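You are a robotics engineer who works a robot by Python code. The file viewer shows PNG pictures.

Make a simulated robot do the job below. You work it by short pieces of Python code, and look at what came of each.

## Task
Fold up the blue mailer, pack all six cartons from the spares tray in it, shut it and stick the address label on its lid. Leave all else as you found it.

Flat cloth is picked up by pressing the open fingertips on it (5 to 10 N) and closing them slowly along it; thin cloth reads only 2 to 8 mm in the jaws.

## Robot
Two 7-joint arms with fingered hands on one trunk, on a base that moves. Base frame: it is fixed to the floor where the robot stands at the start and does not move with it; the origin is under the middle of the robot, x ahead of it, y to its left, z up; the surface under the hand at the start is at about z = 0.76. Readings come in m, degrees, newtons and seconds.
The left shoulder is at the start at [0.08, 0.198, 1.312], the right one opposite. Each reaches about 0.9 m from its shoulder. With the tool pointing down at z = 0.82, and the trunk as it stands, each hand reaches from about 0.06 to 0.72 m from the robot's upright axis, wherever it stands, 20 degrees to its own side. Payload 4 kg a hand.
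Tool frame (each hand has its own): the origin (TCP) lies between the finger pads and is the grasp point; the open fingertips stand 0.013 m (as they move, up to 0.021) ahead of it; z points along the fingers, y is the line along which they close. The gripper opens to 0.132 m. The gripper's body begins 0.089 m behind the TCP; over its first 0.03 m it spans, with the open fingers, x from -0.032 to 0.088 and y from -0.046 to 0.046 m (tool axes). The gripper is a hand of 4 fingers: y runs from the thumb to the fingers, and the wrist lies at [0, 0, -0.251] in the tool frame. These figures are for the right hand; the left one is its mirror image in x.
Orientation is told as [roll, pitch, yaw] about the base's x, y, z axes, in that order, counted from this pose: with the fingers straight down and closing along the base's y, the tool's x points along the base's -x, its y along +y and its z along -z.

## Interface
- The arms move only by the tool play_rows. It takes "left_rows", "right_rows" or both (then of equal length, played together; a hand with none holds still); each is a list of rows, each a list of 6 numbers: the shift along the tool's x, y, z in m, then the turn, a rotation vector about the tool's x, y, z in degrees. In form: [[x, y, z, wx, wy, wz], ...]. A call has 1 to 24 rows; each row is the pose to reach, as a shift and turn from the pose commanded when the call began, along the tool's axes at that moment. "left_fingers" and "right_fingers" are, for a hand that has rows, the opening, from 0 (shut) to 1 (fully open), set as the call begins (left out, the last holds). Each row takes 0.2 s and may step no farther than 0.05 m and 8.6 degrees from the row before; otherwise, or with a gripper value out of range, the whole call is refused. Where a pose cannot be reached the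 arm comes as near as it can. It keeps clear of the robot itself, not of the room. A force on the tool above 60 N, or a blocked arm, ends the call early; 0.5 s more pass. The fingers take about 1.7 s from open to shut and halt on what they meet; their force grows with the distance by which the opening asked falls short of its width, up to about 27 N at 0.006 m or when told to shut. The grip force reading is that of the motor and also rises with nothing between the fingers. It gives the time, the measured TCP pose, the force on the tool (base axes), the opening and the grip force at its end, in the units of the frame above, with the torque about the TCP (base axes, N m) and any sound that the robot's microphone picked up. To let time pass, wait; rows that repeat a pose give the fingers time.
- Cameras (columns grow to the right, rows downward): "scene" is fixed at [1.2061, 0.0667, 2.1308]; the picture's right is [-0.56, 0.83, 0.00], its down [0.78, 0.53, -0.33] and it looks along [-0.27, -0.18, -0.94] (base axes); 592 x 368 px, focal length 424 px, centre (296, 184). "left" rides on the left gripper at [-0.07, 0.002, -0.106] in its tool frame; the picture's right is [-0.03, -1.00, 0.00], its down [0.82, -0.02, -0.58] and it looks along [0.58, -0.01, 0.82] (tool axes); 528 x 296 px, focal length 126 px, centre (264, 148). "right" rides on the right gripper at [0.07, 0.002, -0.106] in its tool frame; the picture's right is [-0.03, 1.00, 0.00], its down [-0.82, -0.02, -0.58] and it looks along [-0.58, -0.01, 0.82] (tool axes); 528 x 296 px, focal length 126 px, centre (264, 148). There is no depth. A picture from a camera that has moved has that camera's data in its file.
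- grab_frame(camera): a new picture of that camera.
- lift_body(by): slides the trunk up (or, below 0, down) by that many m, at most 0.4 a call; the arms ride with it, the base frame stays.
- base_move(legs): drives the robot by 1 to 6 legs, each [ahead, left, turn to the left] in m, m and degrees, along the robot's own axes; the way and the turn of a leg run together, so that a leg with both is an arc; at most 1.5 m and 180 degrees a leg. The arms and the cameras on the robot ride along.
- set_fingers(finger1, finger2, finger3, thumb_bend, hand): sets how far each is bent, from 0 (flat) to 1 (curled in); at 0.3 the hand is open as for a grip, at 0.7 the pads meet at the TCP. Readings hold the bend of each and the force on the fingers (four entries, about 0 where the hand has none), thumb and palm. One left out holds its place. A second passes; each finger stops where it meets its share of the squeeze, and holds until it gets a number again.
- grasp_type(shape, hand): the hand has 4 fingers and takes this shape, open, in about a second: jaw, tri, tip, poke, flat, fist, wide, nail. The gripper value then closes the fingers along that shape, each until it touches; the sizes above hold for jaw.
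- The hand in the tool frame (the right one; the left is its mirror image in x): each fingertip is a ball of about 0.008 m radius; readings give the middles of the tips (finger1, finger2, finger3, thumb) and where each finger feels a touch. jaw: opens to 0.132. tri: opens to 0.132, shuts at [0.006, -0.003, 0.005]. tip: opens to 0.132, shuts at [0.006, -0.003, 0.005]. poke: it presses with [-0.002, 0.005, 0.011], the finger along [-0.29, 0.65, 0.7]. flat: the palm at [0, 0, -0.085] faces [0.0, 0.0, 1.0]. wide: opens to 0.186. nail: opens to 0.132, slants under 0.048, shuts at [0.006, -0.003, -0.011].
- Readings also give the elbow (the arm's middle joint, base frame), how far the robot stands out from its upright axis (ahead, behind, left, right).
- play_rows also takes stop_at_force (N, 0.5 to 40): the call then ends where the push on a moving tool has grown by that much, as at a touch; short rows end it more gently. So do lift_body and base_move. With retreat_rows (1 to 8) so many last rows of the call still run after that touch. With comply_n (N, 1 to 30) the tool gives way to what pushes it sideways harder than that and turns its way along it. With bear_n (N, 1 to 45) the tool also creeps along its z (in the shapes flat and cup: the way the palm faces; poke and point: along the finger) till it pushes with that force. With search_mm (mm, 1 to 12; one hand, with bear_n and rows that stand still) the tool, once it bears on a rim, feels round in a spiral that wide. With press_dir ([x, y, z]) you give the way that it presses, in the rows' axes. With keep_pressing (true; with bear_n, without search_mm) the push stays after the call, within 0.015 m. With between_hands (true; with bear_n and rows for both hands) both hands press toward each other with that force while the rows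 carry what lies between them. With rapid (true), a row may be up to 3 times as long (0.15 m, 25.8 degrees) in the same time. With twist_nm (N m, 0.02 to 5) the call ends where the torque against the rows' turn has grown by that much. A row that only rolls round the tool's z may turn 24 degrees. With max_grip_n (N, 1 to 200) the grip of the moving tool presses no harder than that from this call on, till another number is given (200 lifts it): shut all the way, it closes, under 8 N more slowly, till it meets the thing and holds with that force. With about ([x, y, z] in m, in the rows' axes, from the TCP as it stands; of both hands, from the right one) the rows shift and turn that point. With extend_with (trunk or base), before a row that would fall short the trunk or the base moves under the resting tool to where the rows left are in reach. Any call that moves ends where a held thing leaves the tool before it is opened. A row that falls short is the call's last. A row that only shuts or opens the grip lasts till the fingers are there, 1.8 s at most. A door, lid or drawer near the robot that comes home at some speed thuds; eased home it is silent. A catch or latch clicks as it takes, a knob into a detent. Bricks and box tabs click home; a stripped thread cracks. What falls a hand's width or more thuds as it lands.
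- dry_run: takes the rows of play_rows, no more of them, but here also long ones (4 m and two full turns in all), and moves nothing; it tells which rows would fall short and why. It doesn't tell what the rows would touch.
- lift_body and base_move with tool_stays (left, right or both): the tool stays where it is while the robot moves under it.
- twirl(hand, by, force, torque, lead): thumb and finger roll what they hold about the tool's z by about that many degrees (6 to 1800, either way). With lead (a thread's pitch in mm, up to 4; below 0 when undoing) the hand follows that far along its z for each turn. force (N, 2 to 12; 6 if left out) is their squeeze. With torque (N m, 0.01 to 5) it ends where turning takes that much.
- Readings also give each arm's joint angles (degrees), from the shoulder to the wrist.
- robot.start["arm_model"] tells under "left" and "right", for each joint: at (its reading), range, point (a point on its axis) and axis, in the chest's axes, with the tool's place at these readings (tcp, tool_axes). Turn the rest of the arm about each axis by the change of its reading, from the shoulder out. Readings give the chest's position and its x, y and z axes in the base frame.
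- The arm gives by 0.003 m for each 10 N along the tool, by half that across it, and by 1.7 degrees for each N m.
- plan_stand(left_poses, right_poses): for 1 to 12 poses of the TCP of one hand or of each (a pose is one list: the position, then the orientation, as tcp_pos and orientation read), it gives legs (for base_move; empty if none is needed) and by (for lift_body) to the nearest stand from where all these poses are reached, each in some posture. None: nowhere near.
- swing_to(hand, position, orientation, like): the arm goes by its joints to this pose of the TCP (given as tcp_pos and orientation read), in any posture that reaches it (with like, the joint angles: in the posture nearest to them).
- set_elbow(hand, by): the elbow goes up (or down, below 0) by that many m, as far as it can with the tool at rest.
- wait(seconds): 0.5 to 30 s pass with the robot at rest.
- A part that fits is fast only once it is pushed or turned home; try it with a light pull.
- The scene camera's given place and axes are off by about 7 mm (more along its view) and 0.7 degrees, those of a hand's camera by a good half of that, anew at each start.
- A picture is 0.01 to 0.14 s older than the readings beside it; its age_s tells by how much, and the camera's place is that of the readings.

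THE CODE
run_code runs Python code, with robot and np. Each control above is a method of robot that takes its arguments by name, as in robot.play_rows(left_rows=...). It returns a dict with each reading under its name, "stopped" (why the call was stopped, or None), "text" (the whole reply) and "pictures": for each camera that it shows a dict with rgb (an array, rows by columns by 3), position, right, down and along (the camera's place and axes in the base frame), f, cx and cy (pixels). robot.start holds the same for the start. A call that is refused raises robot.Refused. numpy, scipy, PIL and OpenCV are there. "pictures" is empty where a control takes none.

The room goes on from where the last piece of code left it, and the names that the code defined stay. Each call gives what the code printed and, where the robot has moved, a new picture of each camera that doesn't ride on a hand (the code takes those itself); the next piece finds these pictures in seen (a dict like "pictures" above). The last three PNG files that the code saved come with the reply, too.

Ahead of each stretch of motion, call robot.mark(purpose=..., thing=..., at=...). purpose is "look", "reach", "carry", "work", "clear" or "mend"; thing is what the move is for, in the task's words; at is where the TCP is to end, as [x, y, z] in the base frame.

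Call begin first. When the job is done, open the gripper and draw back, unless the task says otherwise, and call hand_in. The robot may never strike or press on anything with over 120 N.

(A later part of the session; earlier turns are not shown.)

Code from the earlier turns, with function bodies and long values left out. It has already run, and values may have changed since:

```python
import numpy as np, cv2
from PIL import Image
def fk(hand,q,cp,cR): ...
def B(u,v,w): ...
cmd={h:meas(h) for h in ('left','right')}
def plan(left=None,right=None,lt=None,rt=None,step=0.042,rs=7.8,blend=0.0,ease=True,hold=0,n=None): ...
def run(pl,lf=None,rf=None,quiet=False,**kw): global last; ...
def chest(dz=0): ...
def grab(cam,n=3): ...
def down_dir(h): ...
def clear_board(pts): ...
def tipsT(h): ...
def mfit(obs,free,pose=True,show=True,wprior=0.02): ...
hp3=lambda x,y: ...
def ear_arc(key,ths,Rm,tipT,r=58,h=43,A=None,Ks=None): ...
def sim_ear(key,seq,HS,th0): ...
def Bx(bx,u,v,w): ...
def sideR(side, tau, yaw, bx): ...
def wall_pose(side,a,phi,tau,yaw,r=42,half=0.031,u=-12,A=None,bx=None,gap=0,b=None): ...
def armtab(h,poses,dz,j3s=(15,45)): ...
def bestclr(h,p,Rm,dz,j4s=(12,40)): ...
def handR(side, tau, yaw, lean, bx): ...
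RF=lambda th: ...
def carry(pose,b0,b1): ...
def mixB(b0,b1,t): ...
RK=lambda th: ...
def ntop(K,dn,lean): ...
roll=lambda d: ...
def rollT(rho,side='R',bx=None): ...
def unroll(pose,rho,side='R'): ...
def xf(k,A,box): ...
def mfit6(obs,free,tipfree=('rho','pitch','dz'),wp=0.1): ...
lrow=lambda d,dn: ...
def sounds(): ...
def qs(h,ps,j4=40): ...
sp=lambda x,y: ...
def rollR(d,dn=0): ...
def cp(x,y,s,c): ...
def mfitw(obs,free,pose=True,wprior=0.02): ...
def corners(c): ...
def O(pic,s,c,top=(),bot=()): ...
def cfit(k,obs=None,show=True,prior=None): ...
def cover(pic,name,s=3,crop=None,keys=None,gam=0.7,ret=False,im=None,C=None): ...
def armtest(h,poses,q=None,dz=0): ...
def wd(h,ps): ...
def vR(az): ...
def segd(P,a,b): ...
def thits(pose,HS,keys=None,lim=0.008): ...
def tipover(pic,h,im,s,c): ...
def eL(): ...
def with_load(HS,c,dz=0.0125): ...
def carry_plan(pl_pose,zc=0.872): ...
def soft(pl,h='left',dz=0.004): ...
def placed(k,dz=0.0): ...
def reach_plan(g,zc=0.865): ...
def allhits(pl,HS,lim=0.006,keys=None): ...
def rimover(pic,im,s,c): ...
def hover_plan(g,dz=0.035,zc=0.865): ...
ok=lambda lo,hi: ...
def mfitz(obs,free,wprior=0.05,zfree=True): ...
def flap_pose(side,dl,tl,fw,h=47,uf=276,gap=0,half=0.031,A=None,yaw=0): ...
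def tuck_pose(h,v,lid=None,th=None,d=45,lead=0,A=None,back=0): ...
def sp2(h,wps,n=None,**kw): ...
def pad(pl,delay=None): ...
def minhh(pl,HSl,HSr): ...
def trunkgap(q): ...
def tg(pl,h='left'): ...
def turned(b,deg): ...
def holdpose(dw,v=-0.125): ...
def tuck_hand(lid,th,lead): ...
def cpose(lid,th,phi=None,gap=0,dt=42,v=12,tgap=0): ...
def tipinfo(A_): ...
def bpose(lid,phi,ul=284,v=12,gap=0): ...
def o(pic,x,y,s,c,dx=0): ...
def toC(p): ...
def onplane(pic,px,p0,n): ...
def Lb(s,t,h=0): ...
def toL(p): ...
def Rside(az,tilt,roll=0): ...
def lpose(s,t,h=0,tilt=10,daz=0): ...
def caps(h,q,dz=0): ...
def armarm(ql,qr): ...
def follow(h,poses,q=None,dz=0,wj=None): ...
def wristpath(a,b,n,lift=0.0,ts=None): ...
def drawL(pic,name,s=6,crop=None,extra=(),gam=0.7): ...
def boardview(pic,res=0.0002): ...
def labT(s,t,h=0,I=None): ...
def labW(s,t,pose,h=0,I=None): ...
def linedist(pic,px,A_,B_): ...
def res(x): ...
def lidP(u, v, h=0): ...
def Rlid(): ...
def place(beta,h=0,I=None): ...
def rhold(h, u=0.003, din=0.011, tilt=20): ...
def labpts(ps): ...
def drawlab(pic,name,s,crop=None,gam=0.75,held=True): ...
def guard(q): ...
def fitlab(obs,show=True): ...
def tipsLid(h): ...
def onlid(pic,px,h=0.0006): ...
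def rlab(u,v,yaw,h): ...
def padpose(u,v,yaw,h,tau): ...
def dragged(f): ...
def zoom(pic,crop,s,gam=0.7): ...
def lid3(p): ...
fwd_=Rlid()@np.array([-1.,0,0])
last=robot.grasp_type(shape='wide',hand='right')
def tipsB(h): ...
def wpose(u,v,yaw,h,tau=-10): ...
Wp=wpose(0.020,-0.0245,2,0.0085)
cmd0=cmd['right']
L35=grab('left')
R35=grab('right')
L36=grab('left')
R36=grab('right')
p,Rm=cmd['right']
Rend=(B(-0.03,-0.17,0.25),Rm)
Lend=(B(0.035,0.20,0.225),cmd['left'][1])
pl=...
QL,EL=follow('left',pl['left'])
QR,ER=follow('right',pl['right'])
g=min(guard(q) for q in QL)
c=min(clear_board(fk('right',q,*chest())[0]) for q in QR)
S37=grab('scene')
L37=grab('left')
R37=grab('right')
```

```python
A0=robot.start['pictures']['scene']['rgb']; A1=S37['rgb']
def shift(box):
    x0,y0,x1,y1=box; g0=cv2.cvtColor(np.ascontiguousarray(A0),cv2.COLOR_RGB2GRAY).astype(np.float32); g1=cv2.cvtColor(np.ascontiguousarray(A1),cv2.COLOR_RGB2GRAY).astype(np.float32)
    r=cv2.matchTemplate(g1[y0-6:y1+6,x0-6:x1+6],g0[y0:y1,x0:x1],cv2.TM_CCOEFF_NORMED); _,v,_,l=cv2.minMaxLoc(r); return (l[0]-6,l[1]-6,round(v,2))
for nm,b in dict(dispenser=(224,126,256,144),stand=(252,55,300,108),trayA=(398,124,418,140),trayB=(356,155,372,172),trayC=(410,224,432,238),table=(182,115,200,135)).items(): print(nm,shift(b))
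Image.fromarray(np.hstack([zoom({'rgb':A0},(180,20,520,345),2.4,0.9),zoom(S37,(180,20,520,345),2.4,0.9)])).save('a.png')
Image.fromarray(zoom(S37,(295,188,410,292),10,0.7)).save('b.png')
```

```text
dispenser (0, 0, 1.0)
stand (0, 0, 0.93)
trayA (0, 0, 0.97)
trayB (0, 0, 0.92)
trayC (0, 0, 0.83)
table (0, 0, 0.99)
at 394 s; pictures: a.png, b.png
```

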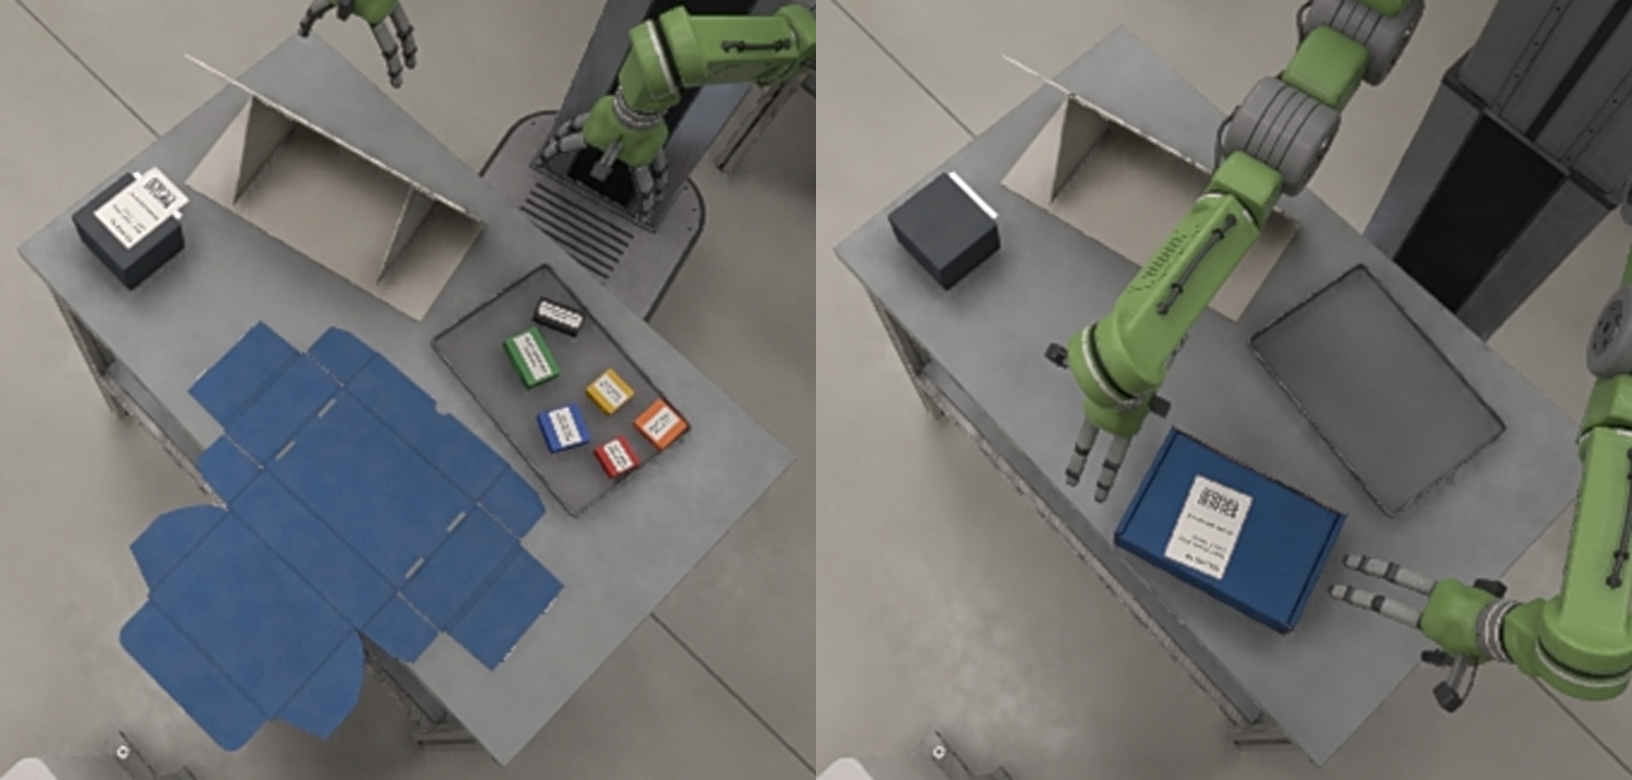

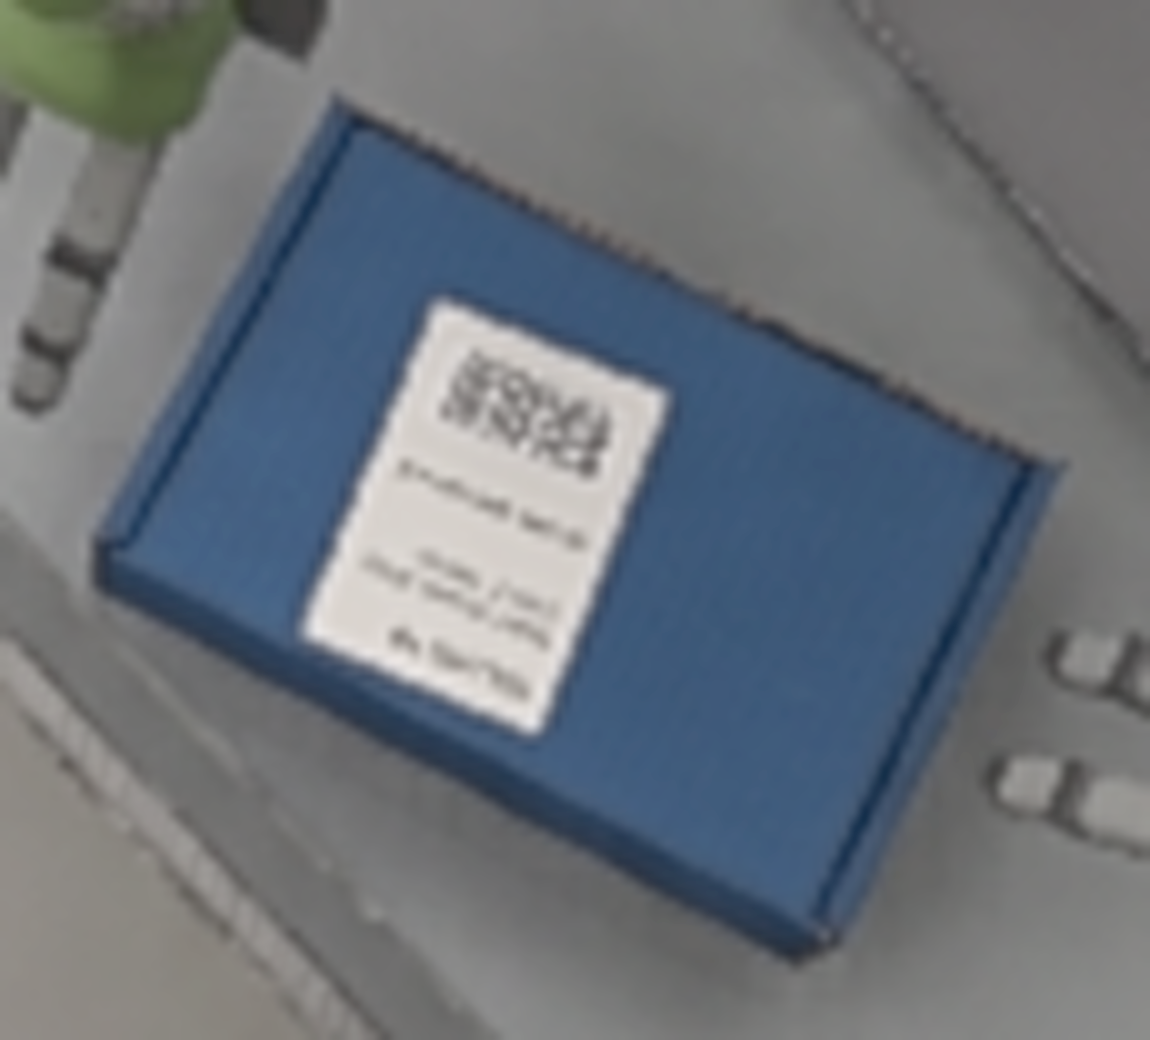

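```python
from PIL import Image
r = robot.grab_frame(camera="scene")
p = r["pictures"]["scene"]
im = Image.fromarray(np.asarray(p["rgb"]).astype(np.uint8))
im.resize((im.width*2, im.height*2), Image.LANCZOS).save("final_scene.png")
print(r["text"][:1500])
```

```text
taken
at 394 s; pictures: final_scene.png
```

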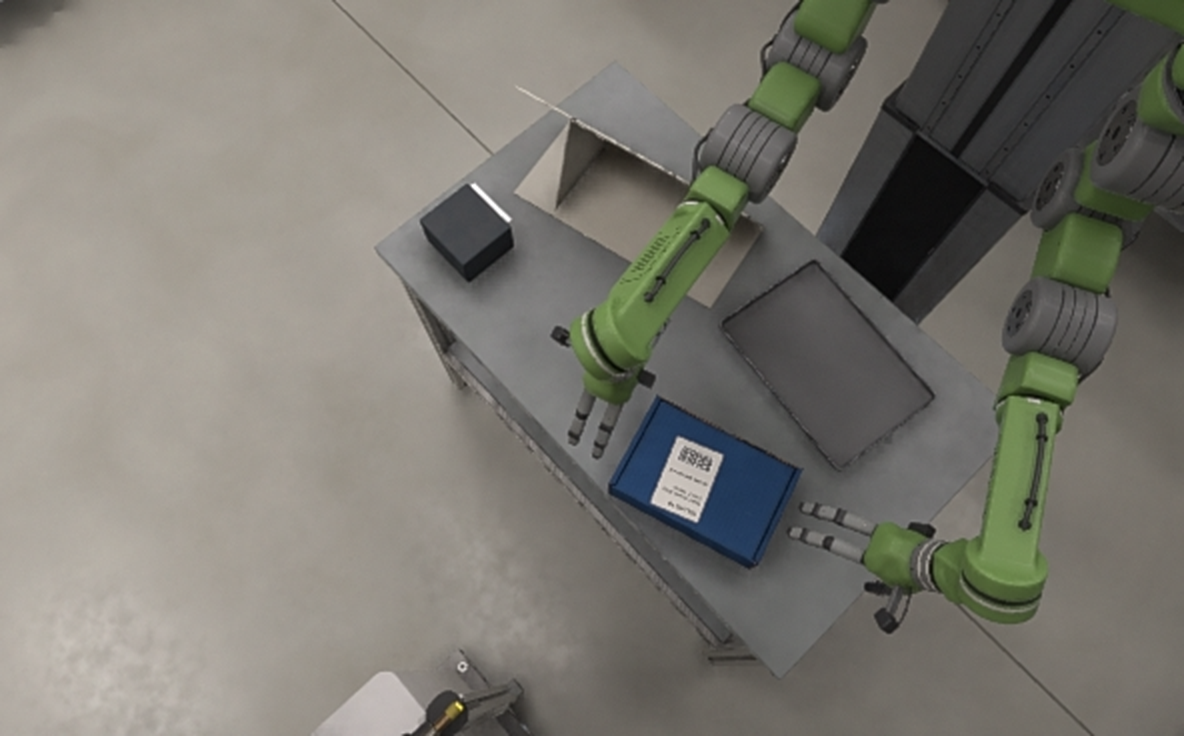

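Request:
hand_in()

```text
Handed in.
```

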